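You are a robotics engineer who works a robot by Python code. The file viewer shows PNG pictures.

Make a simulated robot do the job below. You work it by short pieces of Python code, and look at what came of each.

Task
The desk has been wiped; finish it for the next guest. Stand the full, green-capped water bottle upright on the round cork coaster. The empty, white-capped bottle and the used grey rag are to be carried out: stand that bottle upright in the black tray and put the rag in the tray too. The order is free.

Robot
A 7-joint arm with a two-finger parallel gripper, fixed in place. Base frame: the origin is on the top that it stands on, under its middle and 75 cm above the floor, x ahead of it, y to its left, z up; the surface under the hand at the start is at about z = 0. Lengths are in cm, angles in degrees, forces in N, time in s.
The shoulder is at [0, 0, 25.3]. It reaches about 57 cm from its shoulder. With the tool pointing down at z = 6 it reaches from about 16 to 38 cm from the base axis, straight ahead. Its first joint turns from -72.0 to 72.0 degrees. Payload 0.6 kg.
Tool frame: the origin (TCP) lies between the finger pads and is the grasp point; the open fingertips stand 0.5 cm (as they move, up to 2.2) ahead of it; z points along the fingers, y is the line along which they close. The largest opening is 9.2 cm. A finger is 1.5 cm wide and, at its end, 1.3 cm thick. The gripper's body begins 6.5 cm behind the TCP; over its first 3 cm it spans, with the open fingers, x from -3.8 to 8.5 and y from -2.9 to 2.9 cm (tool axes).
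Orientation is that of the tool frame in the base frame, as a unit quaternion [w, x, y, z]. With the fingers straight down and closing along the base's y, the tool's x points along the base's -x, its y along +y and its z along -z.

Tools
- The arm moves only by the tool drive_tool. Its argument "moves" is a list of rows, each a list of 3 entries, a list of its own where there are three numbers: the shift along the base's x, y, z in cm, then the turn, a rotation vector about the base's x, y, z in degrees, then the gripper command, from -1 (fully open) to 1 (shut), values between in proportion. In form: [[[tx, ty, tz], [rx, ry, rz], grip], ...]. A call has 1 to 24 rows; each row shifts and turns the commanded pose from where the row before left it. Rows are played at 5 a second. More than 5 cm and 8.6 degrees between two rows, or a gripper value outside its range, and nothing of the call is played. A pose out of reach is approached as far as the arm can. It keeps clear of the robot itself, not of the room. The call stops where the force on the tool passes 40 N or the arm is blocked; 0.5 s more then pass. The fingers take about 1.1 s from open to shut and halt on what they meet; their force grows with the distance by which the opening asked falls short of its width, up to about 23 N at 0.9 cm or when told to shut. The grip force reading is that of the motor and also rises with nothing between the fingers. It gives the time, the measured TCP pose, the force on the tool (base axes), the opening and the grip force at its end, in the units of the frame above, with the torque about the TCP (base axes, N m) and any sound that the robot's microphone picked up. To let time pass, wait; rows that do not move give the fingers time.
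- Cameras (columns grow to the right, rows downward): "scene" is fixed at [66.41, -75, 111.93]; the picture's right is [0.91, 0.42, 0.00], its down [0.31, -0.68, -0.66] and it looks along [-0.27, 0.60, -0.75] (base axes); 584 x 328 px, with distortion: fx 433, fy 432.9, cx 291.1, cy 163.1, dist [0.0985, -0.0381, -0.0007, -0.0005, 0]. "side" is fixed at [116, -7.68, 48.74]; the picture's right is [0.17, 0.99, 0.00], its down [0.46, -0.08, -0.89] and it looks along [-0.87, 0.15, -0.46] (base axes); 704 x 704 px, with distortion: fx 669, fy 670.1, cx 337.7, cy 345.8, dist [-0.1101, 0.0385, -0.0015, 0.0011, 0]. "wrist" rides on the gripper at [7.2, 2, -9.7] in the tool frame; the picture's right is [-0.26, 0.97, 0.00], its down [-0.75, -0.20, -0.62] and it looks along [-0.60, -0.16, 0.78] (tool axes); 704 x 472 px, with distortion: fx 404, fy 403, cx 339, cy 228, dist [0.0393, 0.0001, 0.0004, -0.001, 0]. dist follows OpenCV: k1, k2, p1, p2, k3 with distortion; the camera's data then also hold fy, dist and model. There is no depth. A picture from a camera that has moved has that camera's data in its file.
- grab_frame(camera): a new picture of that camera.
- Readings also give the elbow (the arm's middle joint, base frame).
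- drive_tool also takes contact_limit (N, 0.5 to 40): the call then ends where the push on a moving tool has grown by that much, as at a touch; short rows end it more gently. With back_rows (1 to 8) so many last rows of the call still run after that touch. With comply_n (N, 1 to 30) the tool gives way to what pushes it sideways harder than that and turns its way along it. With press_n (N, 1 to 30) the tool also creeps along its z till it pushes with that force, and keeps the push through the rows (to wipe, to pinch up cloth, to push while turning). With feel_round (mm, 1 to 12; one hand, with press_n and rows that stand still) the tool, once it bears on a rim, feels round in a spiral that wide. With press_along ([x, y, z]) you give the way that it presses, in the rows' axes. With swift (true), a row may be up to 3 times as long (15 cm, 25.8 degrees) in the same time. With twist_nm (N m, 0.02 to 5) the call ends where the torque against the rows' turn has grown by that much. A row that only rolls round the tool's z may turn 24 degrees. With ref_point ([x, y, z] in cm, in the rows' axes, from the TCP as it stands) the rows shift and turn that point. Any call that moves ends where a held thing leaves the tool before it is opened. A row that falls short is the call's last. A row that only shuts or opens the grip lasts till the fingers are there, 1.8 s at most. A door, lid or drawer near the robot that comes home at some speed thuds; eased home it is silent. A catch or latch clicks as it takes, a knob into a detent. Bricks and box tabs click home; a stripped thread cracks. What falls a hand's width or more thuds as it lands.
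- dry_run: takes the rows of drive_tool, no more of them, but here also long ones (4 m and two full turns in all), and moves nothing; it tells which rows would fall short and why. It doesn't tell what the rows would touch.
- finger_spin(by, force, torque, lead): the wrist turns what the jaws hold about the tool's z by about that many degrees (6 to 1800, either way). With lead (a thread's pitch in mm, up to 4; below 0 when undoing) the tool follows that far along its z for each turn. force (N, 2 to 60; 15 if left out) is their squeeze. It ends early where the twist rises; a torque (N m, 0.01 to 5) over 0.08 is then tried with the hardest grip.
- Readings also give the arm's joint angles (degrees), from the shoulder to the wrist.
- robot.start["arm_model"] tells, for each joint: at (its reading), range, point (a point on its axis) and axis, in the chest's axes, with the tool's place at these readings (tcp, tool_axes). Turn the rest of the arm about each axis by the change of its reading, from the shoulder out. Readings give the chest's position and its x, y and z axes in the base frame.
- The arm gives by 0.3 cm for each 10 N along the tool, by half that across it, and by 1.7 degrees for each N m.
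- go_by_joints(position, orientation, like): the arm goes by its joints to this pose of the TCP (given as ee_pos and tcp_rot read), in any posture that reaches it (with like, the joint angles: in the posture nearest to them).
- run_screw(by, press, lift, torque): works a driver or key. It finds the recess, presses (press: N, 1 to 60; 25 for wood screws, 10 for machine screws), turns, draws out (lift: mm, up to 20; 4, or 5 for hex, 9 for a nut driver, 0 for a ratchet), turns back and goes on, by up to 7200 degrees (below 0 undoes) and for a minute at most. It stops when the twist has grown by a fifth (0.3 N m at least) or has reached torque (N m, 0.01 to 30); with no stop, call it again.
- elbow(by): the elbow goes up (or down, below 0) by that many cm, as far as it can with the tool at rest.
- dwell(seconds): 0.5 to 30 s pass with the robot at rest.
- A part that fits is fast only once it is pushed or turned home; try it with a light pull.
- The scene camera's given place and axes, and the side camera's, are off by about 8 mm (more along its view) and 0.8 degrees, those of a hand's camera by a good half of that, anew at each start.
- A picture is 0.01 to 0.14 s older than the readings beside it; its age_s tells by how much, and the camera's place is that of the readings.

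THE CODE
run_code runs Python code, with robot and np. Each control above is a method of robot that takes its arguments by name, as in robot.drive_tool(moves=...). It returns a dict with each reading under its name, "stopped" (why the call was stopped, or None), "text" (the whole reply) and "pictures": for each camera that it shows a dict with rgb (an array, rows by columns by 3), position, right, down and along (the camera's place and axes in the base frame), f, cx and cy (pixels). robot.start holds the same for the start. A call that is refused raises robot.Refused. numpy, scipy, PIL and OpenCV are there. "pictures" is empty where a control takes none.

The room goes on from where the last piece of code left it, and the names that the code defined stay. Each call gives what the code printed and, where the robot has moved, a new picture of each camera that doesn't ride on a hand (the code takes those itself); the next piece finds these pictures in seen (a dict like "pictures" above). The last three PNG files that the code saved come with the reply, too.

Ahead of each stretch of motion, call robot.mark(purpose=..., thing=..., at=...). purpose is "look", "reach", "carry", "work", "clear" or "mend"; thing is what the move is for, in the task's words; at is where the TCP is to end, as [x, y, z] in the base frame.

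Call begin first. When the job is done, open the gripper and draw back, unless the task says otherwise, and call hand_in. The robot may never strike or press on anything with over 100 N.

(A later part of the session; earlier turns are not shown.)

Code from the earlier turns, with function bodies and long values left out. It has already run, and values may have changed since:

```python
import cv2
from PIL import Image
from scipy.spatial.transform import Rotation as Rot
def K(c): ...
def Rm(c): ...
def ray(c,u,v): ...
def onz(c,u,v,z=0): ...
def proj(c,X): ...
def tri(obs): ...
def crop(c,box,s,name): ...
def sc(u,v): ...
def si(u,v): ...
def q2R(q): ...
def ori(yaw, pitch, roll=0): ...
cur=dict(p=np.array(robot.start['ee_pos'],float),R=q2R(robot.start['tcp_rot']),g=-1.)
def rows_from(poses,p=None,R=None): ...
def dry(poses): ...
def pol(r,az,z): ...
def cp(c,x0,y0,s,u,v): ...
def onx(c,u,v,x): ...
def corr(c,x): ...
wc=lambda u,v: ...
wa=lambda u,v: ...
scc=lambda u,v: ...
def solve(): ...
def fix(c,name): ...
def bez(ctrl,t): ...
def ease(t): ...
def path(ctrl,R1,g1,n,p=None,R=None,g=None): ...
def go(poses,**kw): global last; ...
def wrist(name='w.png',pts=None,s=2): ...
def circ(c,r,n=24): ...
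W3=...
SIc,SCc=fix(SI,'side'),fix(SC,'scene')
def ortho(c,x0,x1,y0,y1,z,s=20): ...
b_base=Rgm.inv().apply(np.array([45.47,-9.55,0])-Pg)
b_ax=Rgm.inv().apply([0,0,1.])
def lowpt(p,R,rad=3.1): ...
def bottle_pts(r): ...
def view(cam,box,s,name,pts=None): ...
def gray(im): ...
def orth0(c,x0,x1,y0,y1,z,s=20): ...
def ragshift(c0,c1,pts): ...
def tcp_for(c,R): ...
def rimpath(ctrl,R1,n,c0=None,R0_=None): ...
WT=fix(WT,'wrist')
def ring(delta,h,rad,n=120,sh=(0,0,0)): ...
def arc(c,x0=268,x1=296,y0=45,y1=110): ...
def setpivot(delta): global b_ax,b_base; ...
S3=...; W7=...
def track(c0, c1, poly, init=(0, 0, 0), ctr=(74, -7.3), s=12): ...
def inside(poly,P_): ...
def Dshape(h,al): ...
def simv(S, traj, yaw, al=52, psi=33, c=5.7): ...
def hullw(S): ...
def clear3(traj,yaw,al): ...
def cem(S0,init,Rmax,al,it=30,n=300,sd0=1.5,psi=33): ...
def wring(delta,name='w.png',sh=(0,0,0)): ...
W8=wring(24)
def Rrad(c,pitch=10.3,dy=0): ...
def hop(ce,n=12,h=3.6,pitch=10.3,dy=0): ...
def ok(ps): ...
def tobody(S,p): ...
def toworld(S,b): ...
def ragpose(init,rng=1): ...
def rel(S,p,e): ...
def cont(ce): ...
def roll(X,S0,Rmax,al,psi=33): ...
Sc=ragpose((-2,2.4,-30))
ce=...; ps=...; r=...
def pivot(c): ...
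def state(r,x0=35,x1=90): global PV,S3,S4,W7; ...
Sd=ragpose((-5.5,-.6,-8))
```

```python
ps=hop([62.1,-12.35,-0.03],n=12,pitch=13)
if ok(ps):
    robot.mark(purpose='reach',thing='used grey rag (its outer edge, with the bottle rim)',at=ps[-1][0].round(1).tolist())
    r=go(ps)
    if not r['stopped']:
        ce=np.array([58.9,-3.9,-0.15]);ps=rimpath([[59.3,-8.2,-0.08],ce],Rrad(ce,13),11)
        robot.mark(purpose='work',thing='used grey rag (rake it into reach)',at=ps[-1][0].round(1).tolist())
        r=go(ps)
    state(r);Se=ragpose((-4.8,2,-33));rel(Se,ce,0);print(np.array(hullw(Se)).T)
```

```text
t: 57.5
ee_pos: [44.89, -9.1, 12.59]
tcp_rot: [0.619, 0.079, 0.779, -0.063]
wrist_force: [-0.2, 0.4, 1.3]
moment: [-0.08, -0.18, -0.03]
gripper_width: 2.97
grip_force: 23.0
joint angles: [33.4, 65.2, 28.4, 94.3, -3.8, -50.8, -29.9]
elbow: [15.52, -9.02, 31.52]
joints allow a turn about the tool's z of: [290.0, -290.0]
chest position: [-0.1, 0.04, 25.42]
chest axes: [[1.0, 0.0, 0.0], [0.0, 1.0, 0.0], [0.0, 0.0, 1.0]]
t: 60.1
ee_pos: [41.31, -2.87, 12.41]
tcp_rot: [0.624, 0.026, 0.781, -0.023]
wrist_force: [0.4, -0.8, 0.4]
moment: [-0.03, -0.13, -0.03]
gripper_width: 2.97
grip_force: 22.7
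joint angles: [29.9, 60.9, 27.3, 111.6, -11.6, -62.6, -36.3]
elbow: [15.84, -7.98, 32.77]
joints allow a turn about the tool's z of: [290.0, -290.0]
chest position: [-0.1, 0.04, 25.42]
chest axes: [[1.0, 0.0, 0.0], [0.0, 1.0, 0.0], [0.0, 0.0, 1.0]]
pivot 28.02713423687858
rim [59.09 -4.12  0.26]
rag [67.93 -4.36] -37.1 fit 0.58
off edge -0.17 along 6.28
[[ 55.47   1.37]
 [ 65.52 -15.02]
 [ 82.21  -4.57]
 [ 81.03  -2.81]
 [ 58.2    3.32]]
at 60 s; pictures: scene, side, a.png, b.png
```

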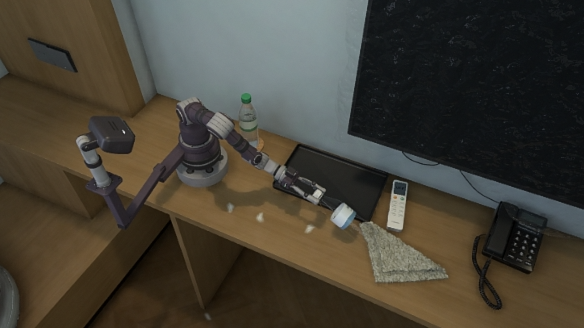

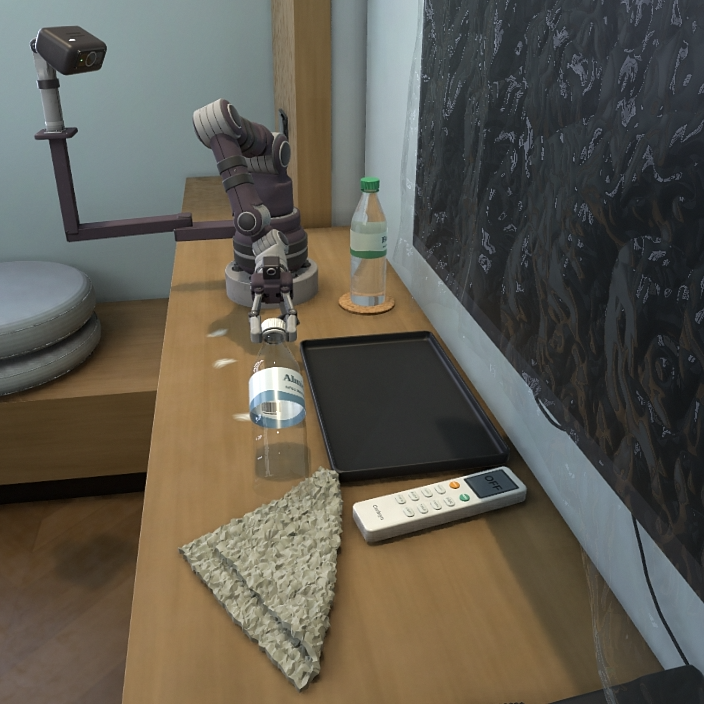

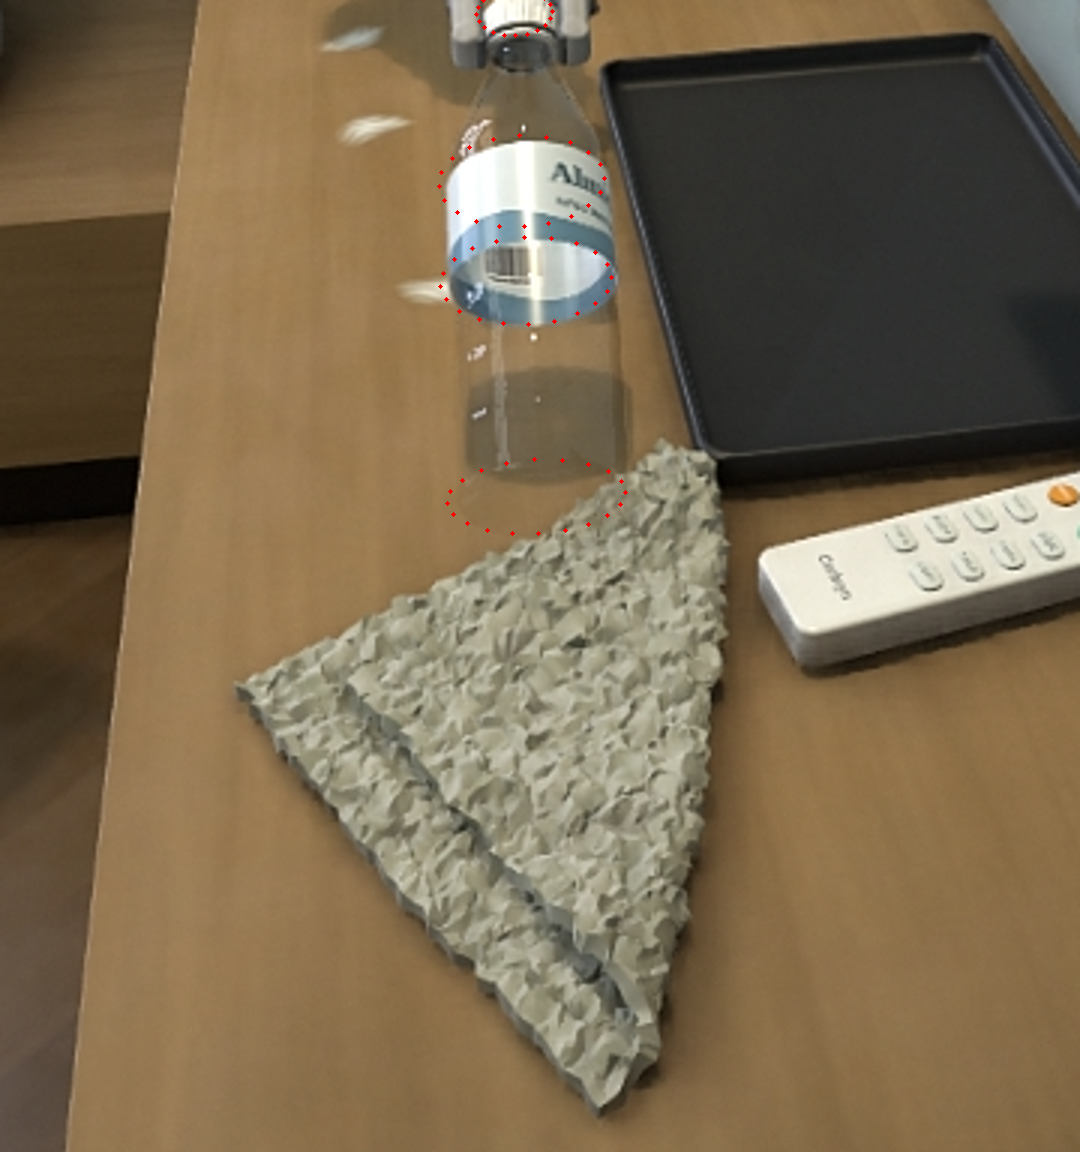

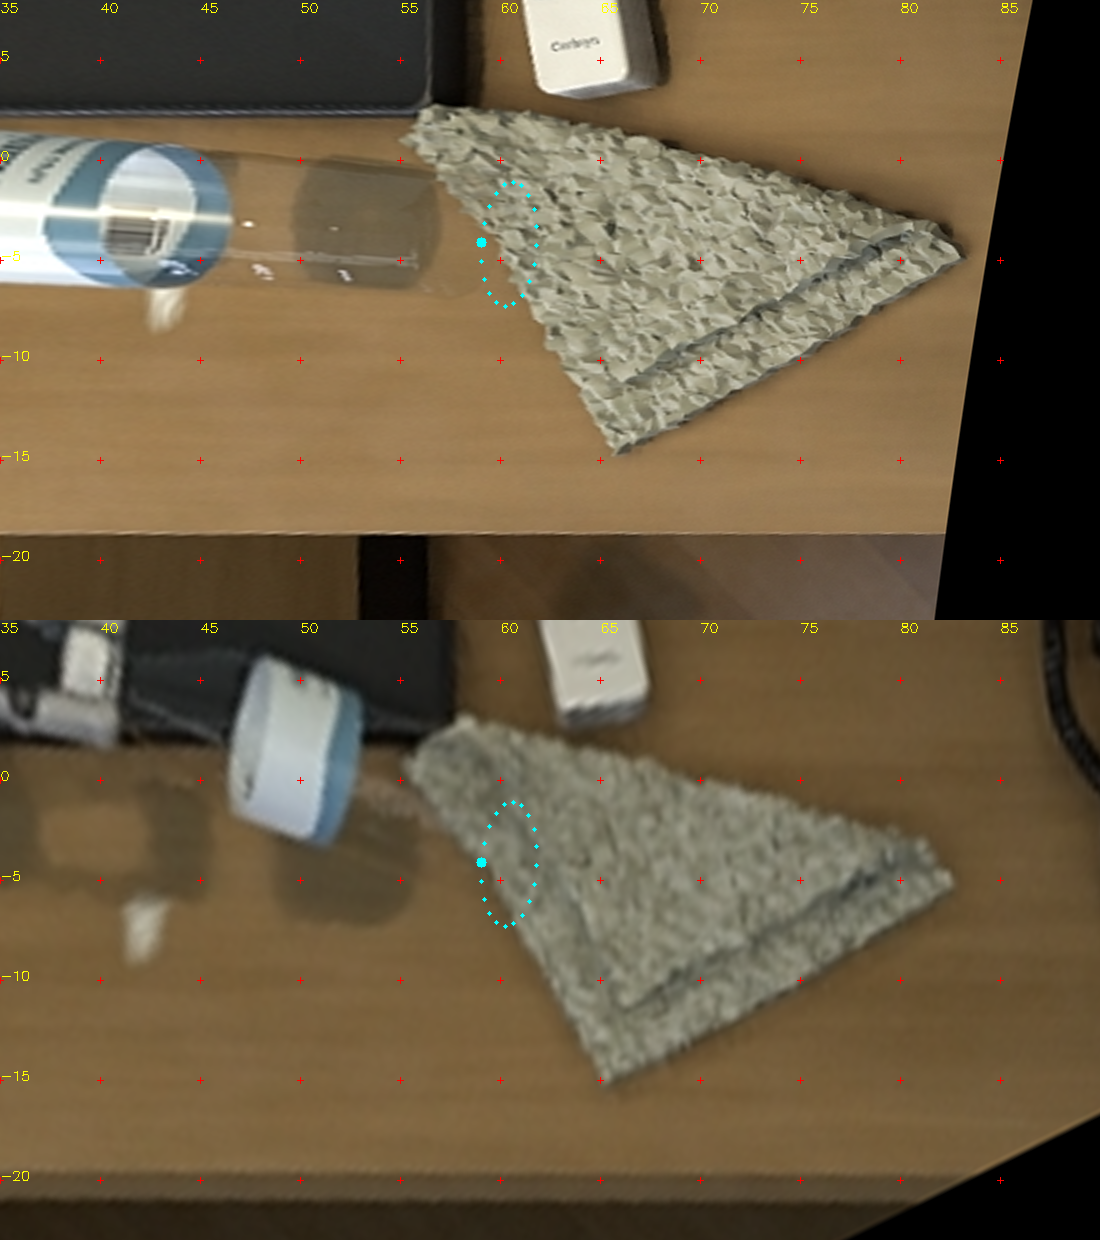

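```python
ps=hop([72.95,0.2,0.0],n=14,h=4.0,pitch=13.3)
if ok(ps):
    robot.mark(purpose='reach',thing='used grey rag (its fold, with the bottle rim)',at=ps[-1][0].round(1).tolist())
    r=go(ps)
    if not r['stopped']:
        ce=np.array([62.8,-5.5,-0.05]);ps=rimpath([[67.6,-2.4,-0.03],ce],Rrad(ce,15),13)
        robot.mark(purpose='work',thing='used grey rag (rake it into reach)',at=ps[-1][0].round(1).tolist())
        r=go(ps)
    state(r)
```

```text
t: 63.5
ee_pos: [55.2, 0.0, 12.27]
tcp_rot: [0.623, -0.001, 0.782, -0.002]
wrist_force: [-0.7, 0.9, 0.6]
moment: [0.01, -0.16, 0.04]
gripper_width: 2.97
grip_force: 23.5
joint angles: [4.3, 96.8, 32.2, 15.8, -0.3, -8.3, -33.3]
elbow: [18.73, -0.33, 20.99]
joints allow a turn about the tool's z of: [320.0, -320.0]
chest position: [-0.1, 0.04, 25.42]
chest axes: [[1.0, 0.0, 0.0], [0.0, 1.0, 0.0], [0.0, 0.0, 1.0]]
t: 66.4
ee_pos: [45.55, -4.16, 12.77]
tcp_rot: [0.607, 0.033, 0.793, -0.026]
wrist_force: [0.1, -0.4, 0.5]
moment: [0.0, -0.09, -0.01]
gripper_width: 2.97
grip_force: 22.7
joint angles: [30.4, 64.7, 33.2, 95.2, -1.5, -47.8, -32.3]
elbow: [16.22, -7.88, 31.6]
joints allow a turn about the tool's z of: [280.0, -280.0]
chest position: [-0.1, 0.04, 25.42]
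chest axes: [[1.0, 0.0, 0.0], [0.0, 1.0, 0.0], [0.0, 0.0, 1.0]]
pivot 29.104564893387334
rim [63.03 -5.62  0.21]
at 66 s; pictures: scene, side, a.png, b.png
```

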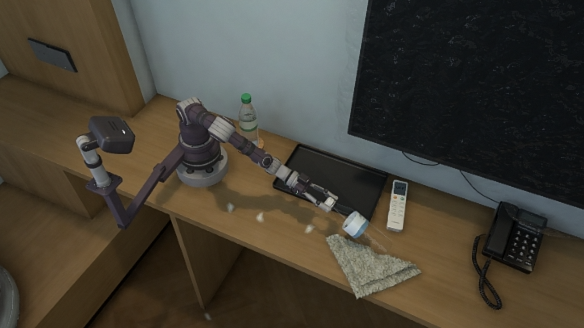

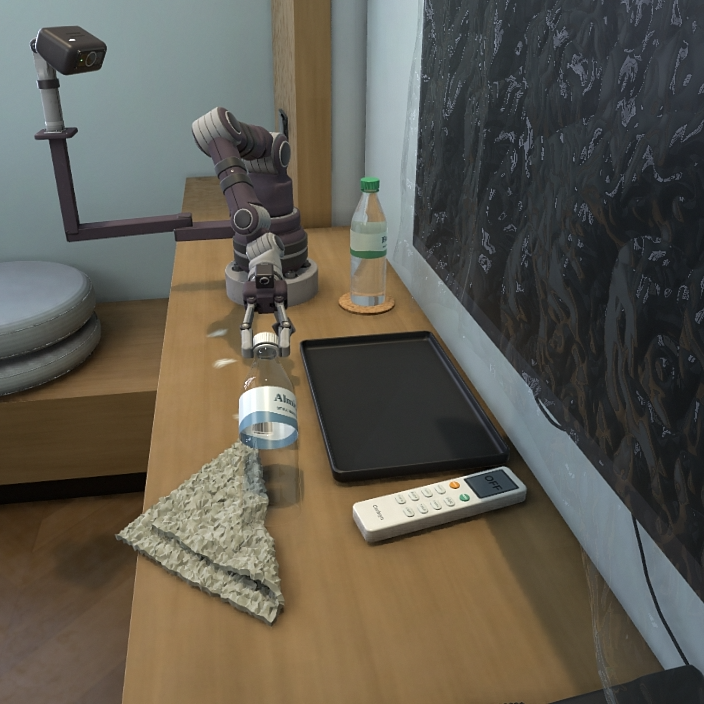

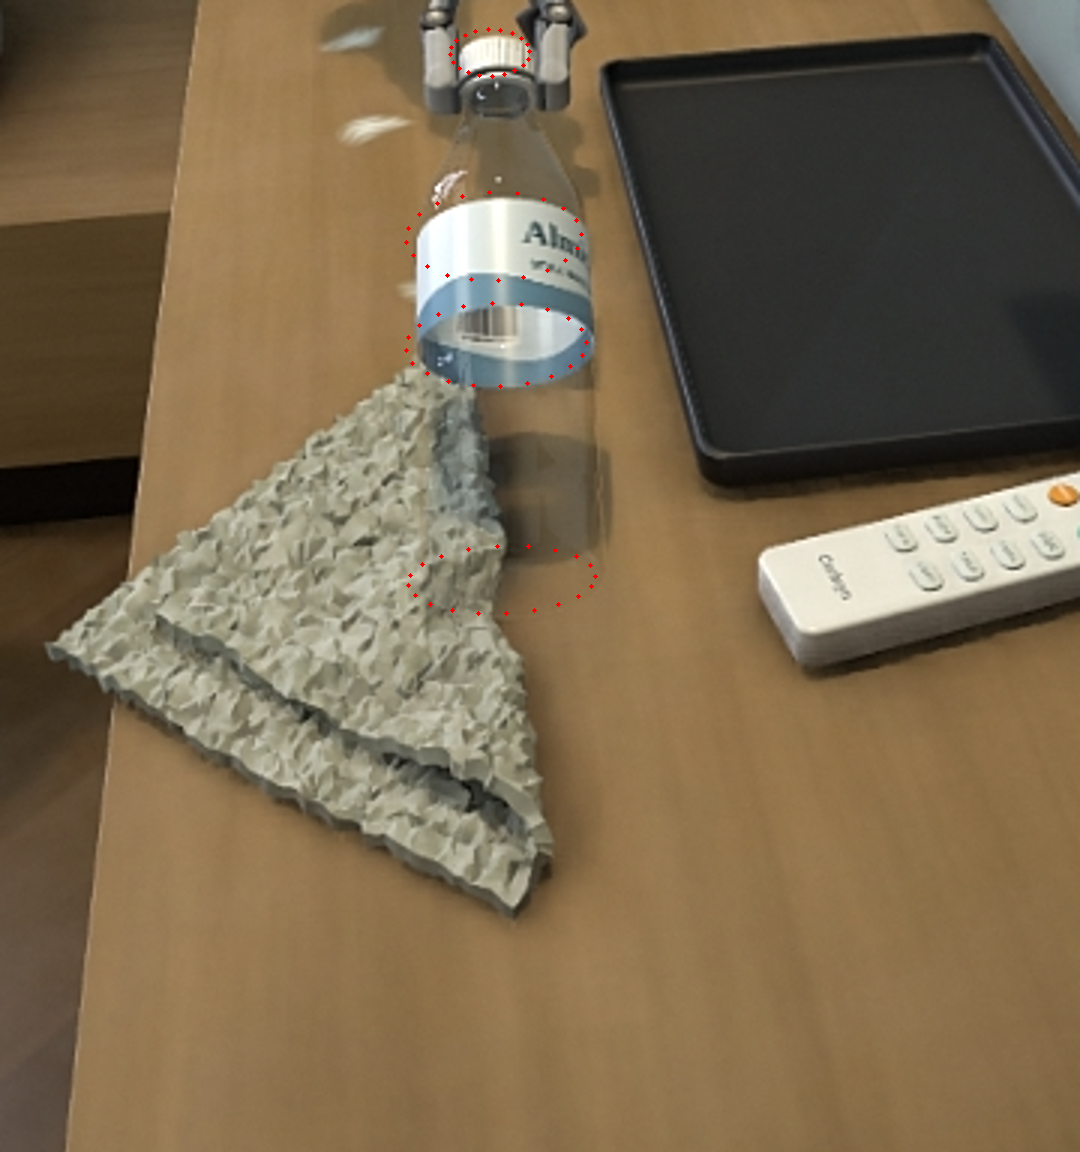

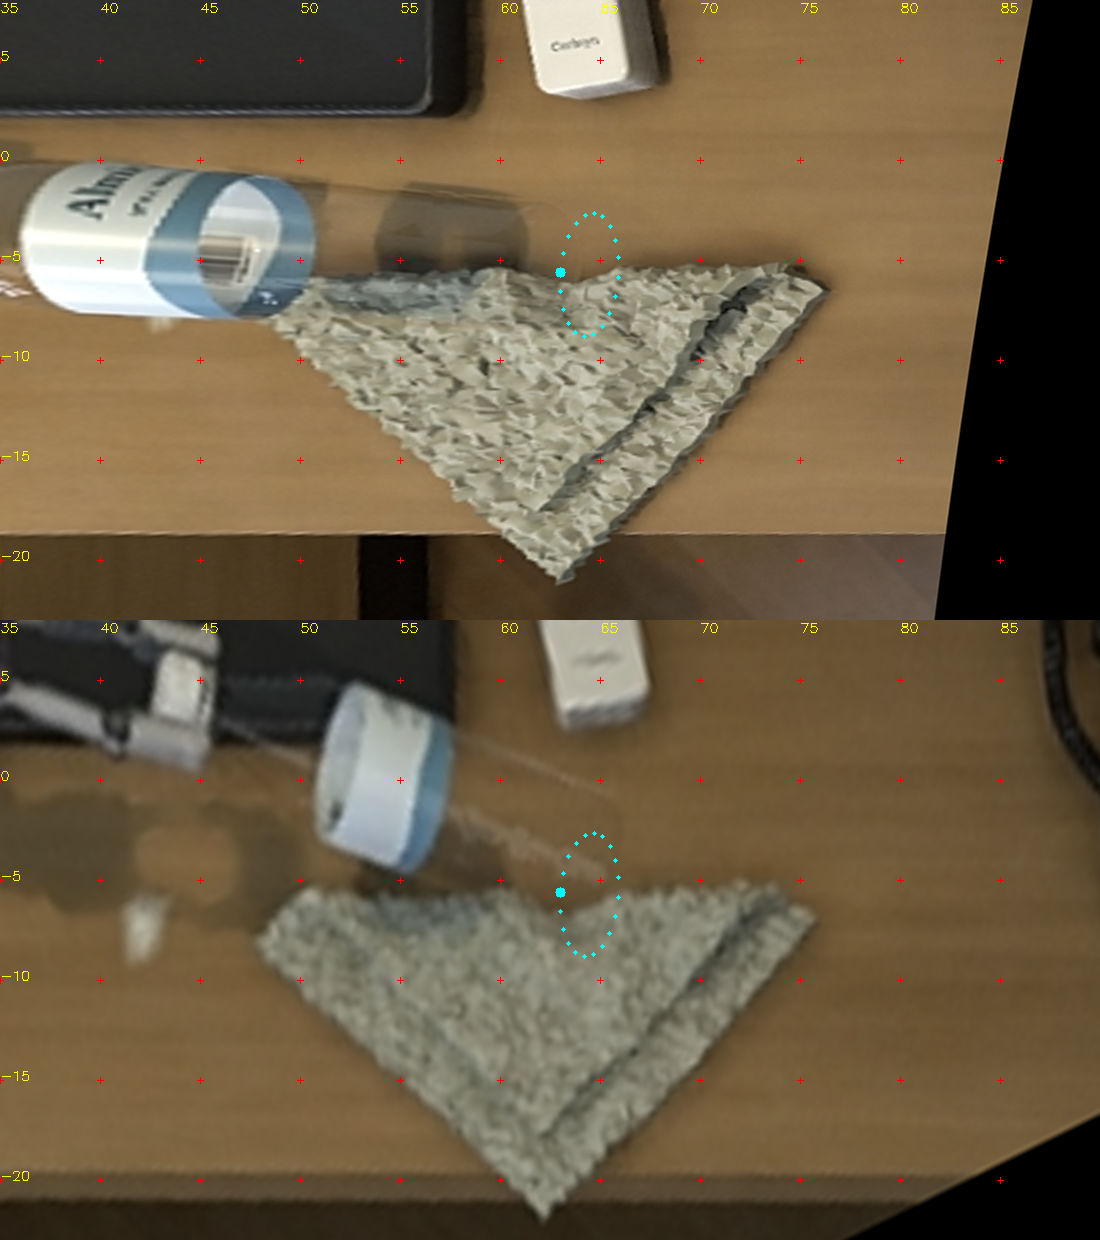

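```python
Sf=ragpose((-11.4,-3.4,-20));print(np.array(hullw(Sf)).T);rel(Sf,[71.5,-12.9],1)
ps=hop([71.55,-13.0,-0.05],n=13,h=3.6,pitch=15.5)
if ok(ps):
    robot.mark(purpose='reach',thing='used grey rag (behind its far edge, with the bottle rim)',at=ps[-1][0].round(1).tolist())
    r=go(ps)
    if not r['stopped']:
        ce=np.array([62.2,-11.0,-0.05]);ps=rimpath([ce],Rrad(ce,30),12)
        if ok(ps):
            robot.mark(purpose='work',thing='used grey rag (rake it into reach)',at=ps[-1][0].round(1).tolist())
            r=go(ps)
    state(r,25,80)
```

```text
rag [ 61.64 -10.57] -20.9 fit 0.61
[[ 48.08  -8.54]
 [ 62.3  -21.47]
 [ 75.4   -6.78]
 [ 73.79  -5.42]
 [ 50.15  -5.91]]
off edge 1.16 along 12.52
t: 69.7
ee_pos: [54.14, -10.12, 12.51]
tcp_rot: [0.604, 0.072, 0.792, -0.055]
wrist_force: [-1.4, 1.0, 1.9]
moment: [-0.04, -0.17, 0.01]
gripper_width: 2.97
grip_force: 23.2
joint angles: [15.6, 93.5, 31.6, 19.7, 1.9, -7.1, -32.0]
elbow: [18.62, -3.79, 22.22]
joints allow a turn about the tool's z of: [320.0, -320.0]
chest position: [-0.1, 0.04, 25.42]
chest axes: [[1.0, 0.0, 0.0], [0.0, 1.0, 0.0], [0.0, 0.0, 1.0]]
t: 72.3
ee_pos: [48.59, -8.7, 16.48]
tcp_rot: [0.498, 0.078, 0.863, -0.043]
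wrist_force: [-0.1, -0.4, -0.2]
moment: [0.01, -0.01, 0.0]
gripper_width: 2.97
grip_force: 23.2
joint angles: [30.1, 59.8, 41.1, 70.5, 19.5, -8.5, -26.3]
elbow: [15.83, -7.5, 33.49]
joints allow a turn about the tool's z of: [290.0, -290.0]
chest position: [-0.1, 0.04, 25.42]
chest axes: [[1.0, 0.0, 0.0], [0.0, 1.0, 0.0], [0.0, 0.0, 1.0]]
pivot 18.857821153370708
rim [ 59.04 -10.52  -2.24]
at 72 s; pictures: scene, side, a.png, b.png
```

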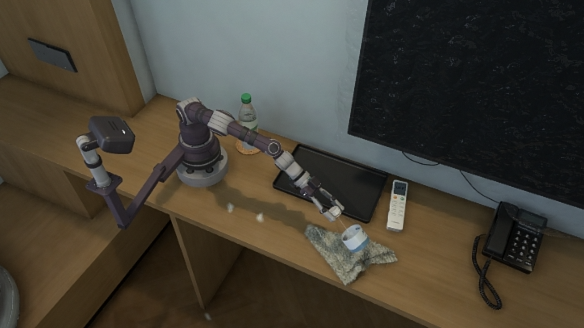

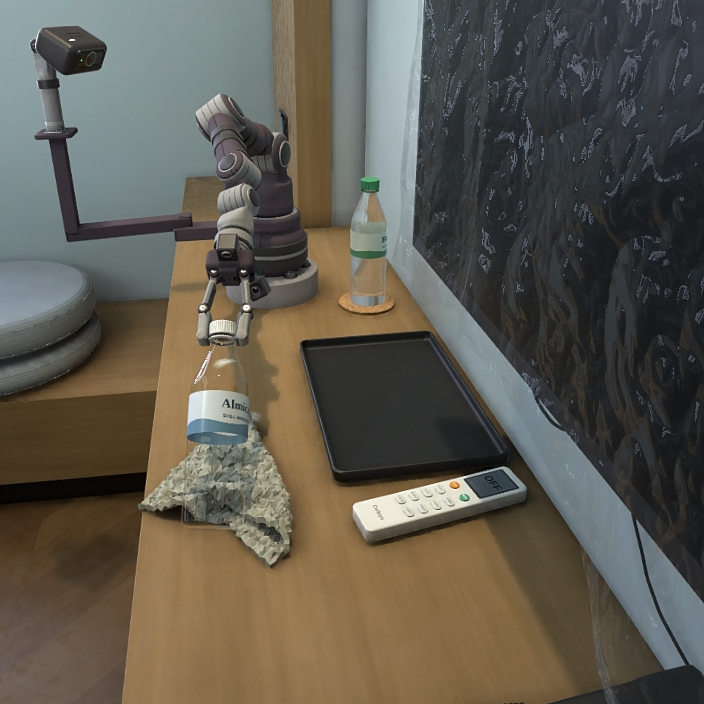

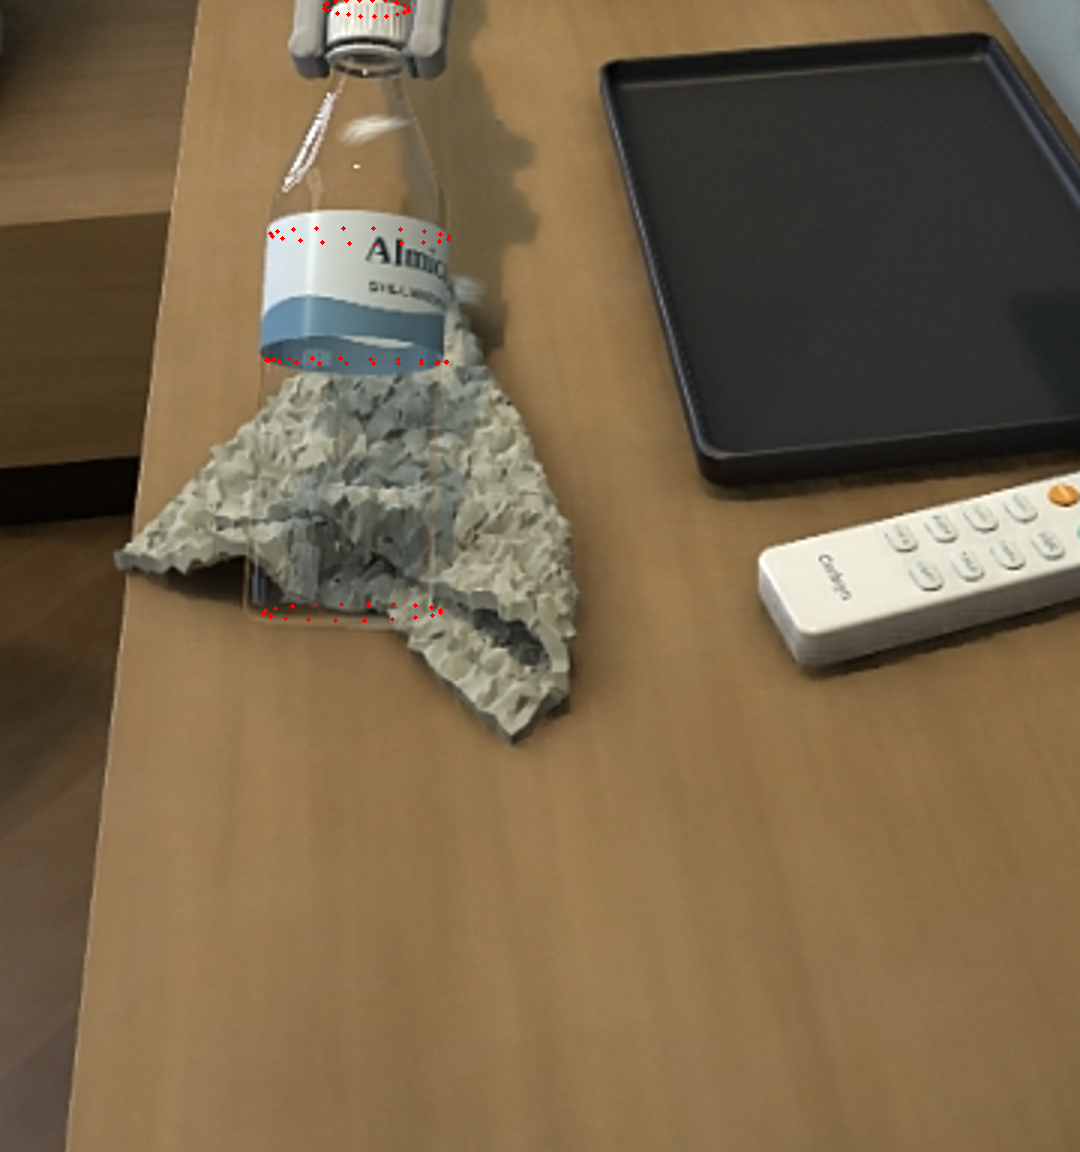

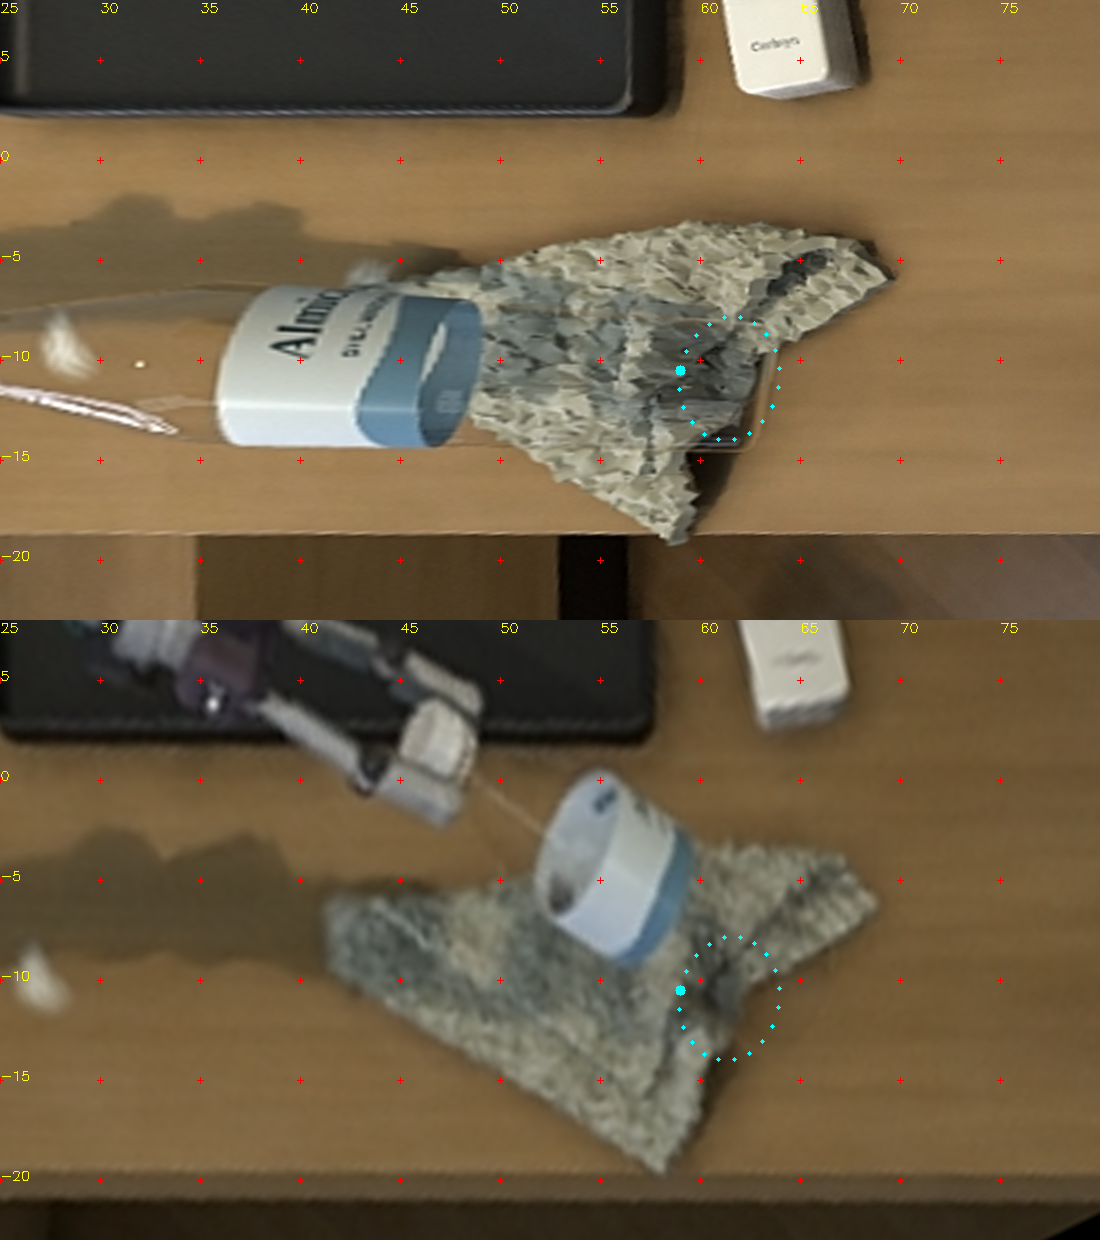

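```python
def pivot(c,lo=22,hi=42):
    from scipy.ndimage import map_coordinates,gaussian_filter
    I=c['rgb'].astype(float);best=[]
    B=gaussian_filter((I[...,2]-I[...,0])/(I.sum(2)+20),.7)
    for d in np.arange(lo,hi,.1):
        q=proj(WT,ring(d,8.75,3.2,120,(0,.28,0)));q=q[q[:,1]>q[:,1].max()-14]
        f=lambda dy: map_coordinates(B,[q[:,1]+dy,q[:,0]],order=1)
        best.append((np.mean(f(1.5)-f(-1.5)),d))
    return max(best)[1]
print(pivot(W8),pivot(W7));PV=pivot(W7)-pivot(W8)+24;setpivot(PV);wring(PV,sh=(0,.25,0))
print(lowpt(cur['p'],cur['R']),lowpt(np.array(r['ee_pos']),q2R(r['tcp_rot'])))
```

```text
24.600000000000037 29.900000000000112
[ 62.25 -11.01  -0.01] [ 62.15 -11.09  -0.13]
at 72 s; pictures: w.png
```

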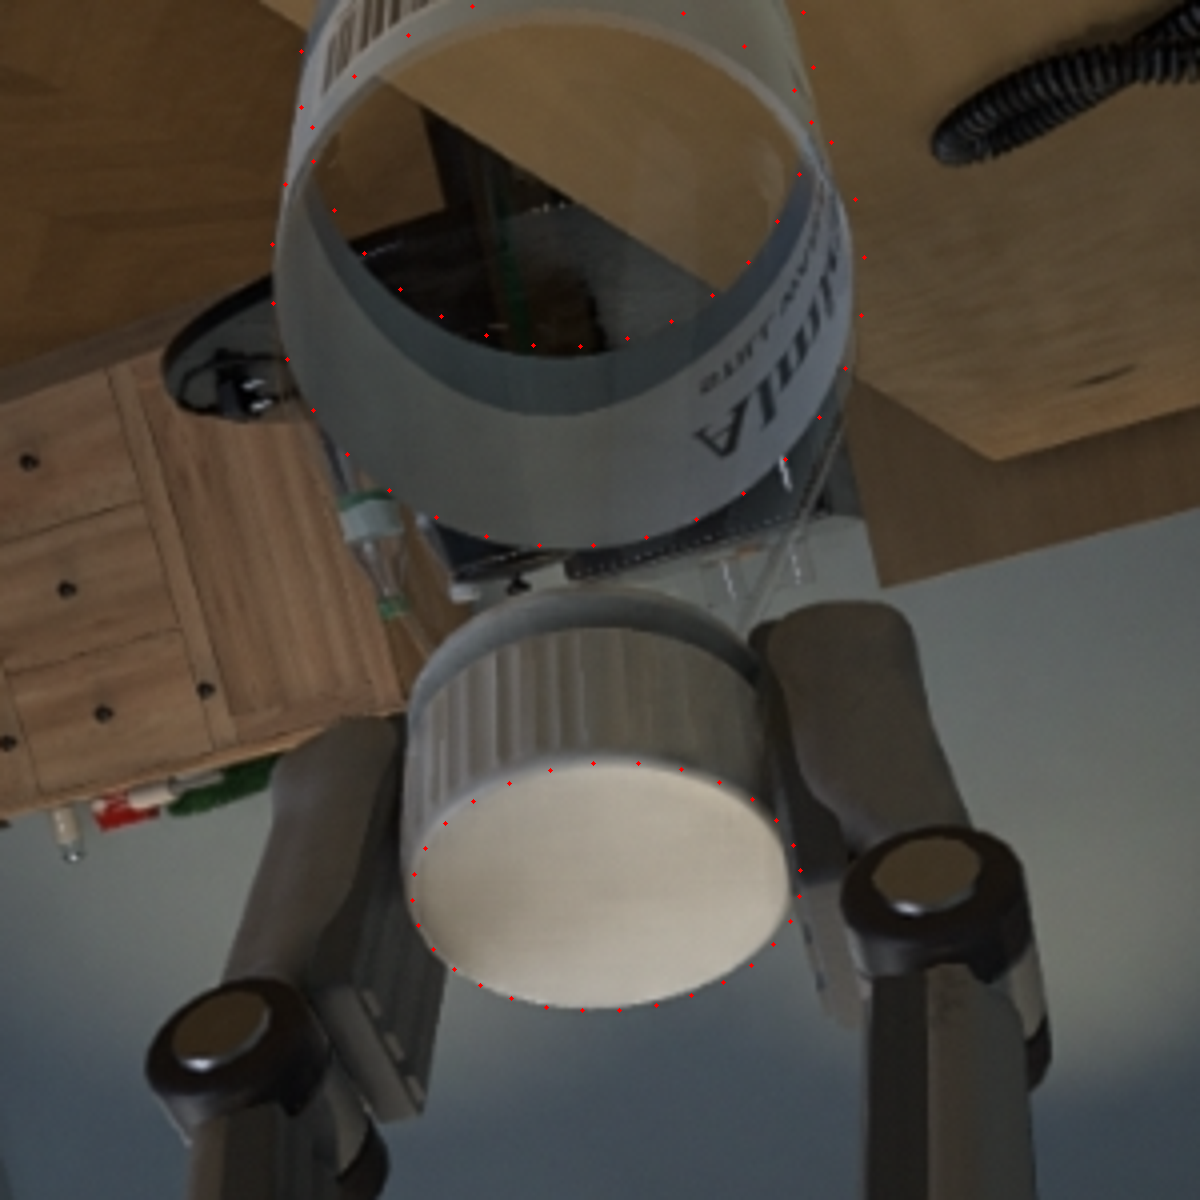

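```python
ce=np.array([45.3,-8.9,0.06]);ps=rimpath([ce],Rrad(ce,44),16)
if ok(ps):
    robot.mark(purpose='work',thing='used grey rag (rake it into reach)',at=ps[-1][0].round(1).tolist())
    r=go(ps);state(r,15,70)
```

```text
t: 75.9
ee_pos: [35.93, -7.16, 19.37]
tcp_rot: [0.392, 0.088, 0.915, -0.037]
wrist_force: [0.0, 0.0, -0.5]
moment: [-0.03, -0.03, -0.02]
gripper_width: 2.97
grip_force: 23.2
joint angles: [51.2, 23.2, 51.3, 114.2, 18.4, 1.9, -8.1]
elbow: [7.04, -5.8, 42.19]
joints allow a turn about the tool's z of: [190.0, -170.0]
chest position: [-0.1, 0.04, 25.42]
chest axes: [[1.0, 0.0, 0.0], [0.0, 1.0, 0.0], [0.0, 0.0, 1.0]]
pivot 29.60000000000008
rim [45.34 -8.96  0.04]
at 76 s; pictures: scene, side, a.png, b.png
```

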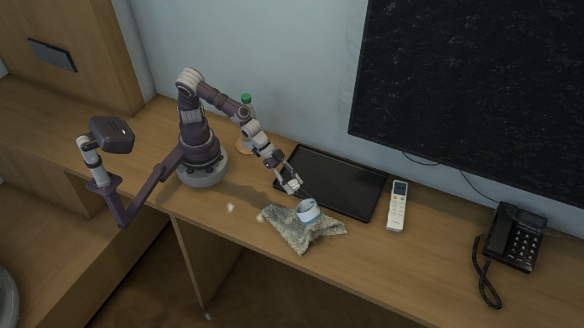

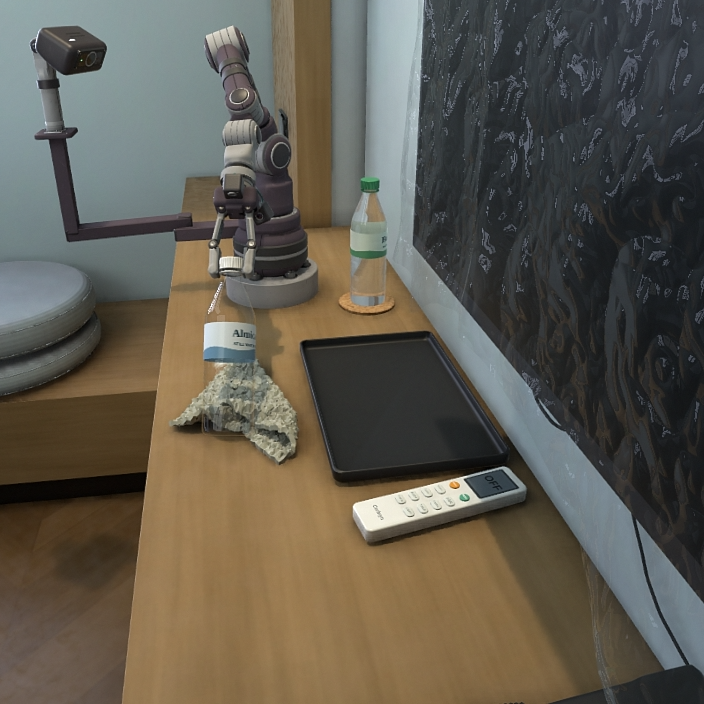

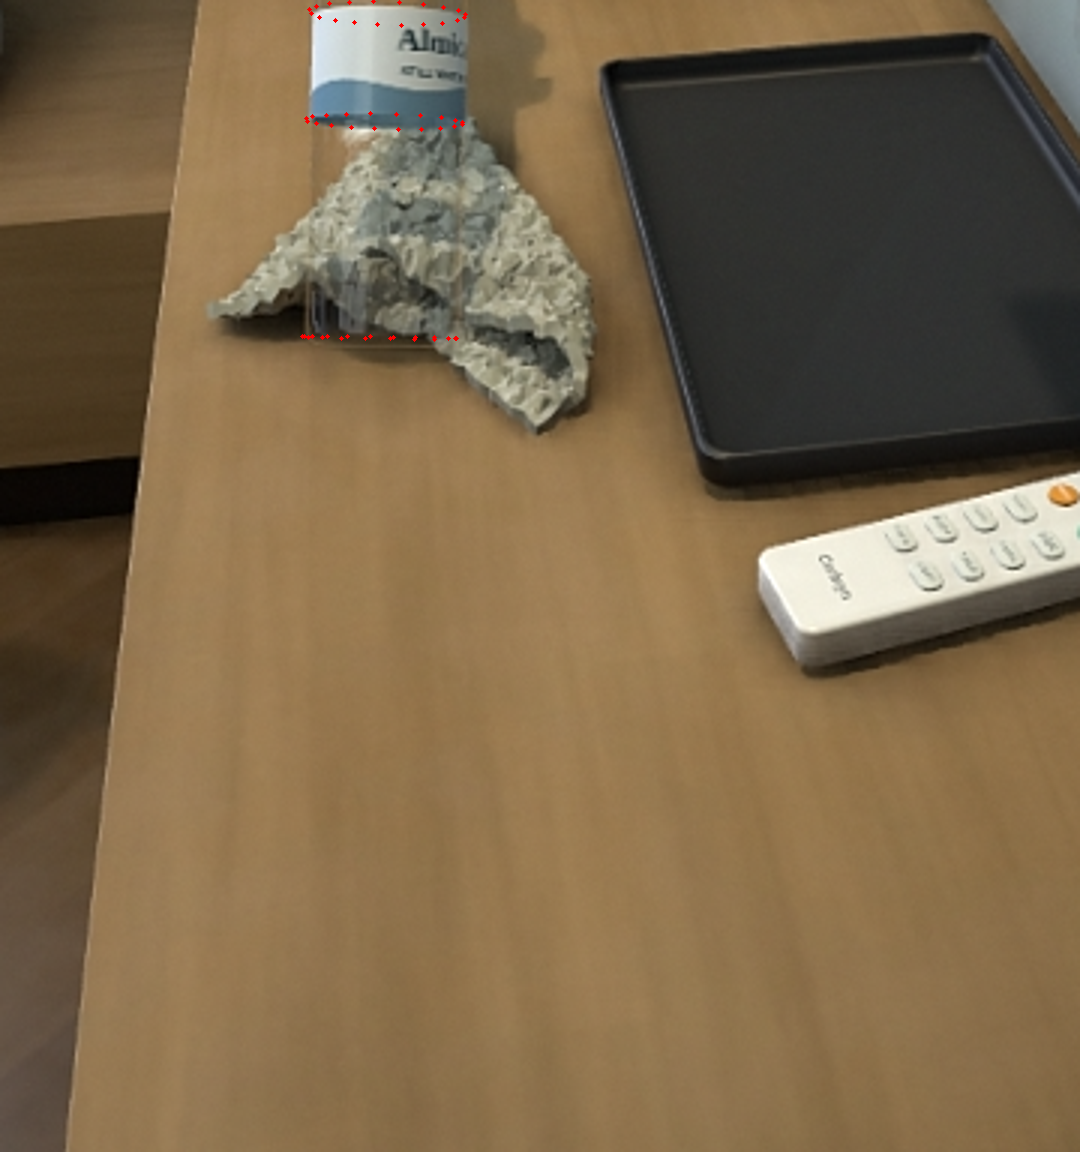

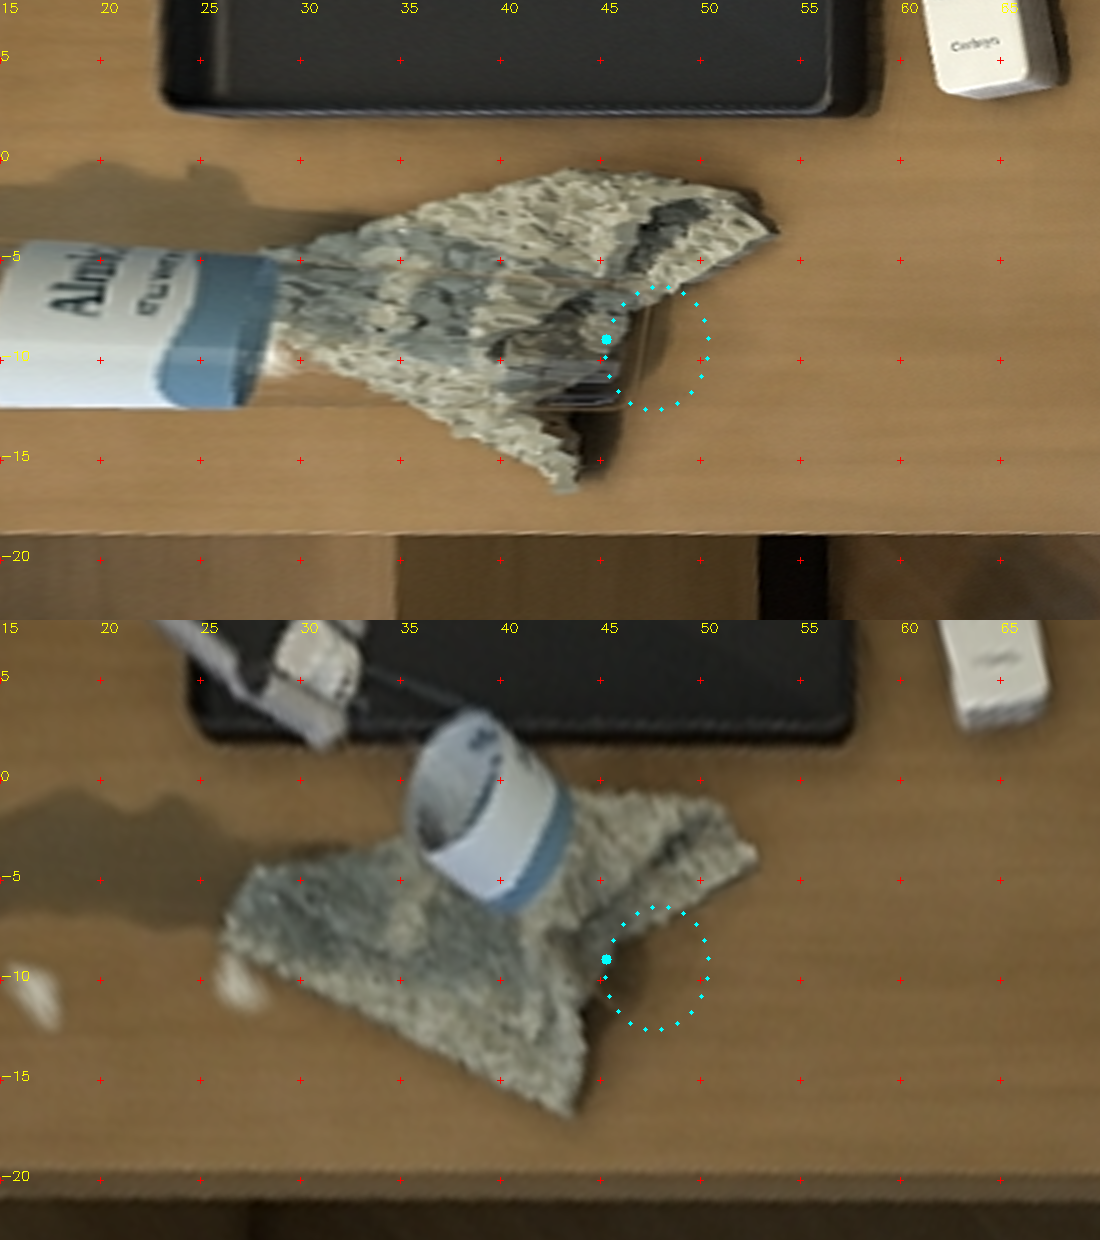

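```python
for n,a,b in [('tray2',(897,431),(865,661)),('tray3',(1167,520),(1021,908)),('tv',(1045,400),(827,489))]:
    print(n,tri([(SCc,)+sc(*a)[1:],(SIc,)+si(*b)[1:]]))
print('tray2 wrist',onz(fix(W3,'wrist'),452,186,1.45),'tray3',onz(fix(W3,'wrist'),475,381,1.45))
def upright(yaw):
    R_=ori(yaw,78);a=R_.apply(b_ax);v=np.cross(a,[0,0,1.]);return Rot.from_rotvec(v/np.linalg.norm(v)*np.arcsin(np.linalg.norm(v)))*R_
Ru=upright(26);BT=np.array([30.0,17.8,0])
pend=BT+[0,0,2.0]-Ru.apply(b_base);print(pend,np.degrees(np.arcsin(-Ru.apply([0,0,1])[2])))
bc=cur['p']+cur['R'].apply(b_base)
ps=[(c-R.apply(b_base),R,1.0) for c,R,g in path([bc+[2.5,-.3,6],[44,-3,10],[32,12,8],BT+[0,0,7],BT+[0,0,2.0]],Ru,1.0,20,p=bc)]
print(np.array([np.r_[lowpt(p,R),p] for p,R,_ in ps]))
if ok(ps):
    robot.mark(purpose='carry',thing='empty, white-capped bottle',at=(pend-[0,0,1.6]).round(1).tolist())
    r=go(ps);bp=bottle_pts(r)
    W9=wrist(pts=bp);print(pivot(W9)-pivot(W8)+24)
    view('side',(330,130,470,400),5,'a.png',bp);view('scene',(250,70,400,270),6,'b.png',bp);
```

```text
tray2 (array([25.04, 23.23,  1.58]), [0.26, 0.26])
tray3 (array([57.65, 23.04,  1.7 ]), [0.1, 0.1])
tv (array([44.35, 13.79, 23.03]), [0.04, 0.04])
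tray2 wrist [24.14 23.22  1.45] tray3 [58.09 23.1   1.45]
[29.84 17.78 23.37] 77.85609003499566
[[45.48 -8.93  0.33 36.27 -7.15 19.76]
 [45.65 -8.93  0.96 36.65 -7.25 20.5 ]
 [45.77 -8.79  1.88 37.12 -7.29 21.59]
 [45.66 -8.39  2.97 37.48 -7.08 22.89]
 [45.17 -7.56  4.1  37.56 -6.49 24.26]
 [44.17 -6.2   5.15 37.24 -5.35 25.56]
 [42.63 -4.23  6.03 36.47 -3.62 26.69]
 [40.61 -1.72  6.67 35.29 -1.3  27.57]
 [38.26  1.23  7.04 33.84  1.47 28.15]
 [35.79  4.41  7.15 32.3   4.51 28.44]
 [33.41  7.56  7.02 30.87  7.58 28.44]
 [31.32 10.44  6.68 29.72 10.43 28.19]
 [29.65 12.88  6.17 28.95 12.87 27.73]
 [28.43 14.75  5.53 28.58 14.78 27.11]
 [27.65 16.04  4.8  28.57 16.14 26.35]
 [27.22 16.83  4.02 28.81 17.   25.54]
 [27.01 17.22  3.27 29.16 17.48 24.73]
 [26.94 17.36  2.62 29.5  17.7  24.04]
 [26.93 17.38  2.17 29.75 17.77 23.55]
 [30.   17.8   2.   29.84 17.78 23.37]]
t: 80.2
ee_pos: [29.75, 17.69, 23.47]
tcp_rot: [0.105, -0.224, 0.969, 0.021]
wrist_force: [0.2, -0.9, 0.4]
moment: [-0.01, 0.02, 0.02]
gripper_width: 2.97
grip_force: 23.6
joint angles: [-31.4, 36.8, 14.7, 52.6, 51.2, 73.8, -35.0]
elbow: [10.88, 7.21, 39.38]
joints allow a turn about the tool's z of: [240.0, -250.0]
chest position: [-0.1, 0.04, 25.42]
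chest axes: [[1.0, 0.0, 0.0], [0.0, 1.0, 0.0], [0.0, 0.0, 1.0]]
29.400000000000077
at 80 s; pictures: scene, side, w.png, a.png, b.png
```

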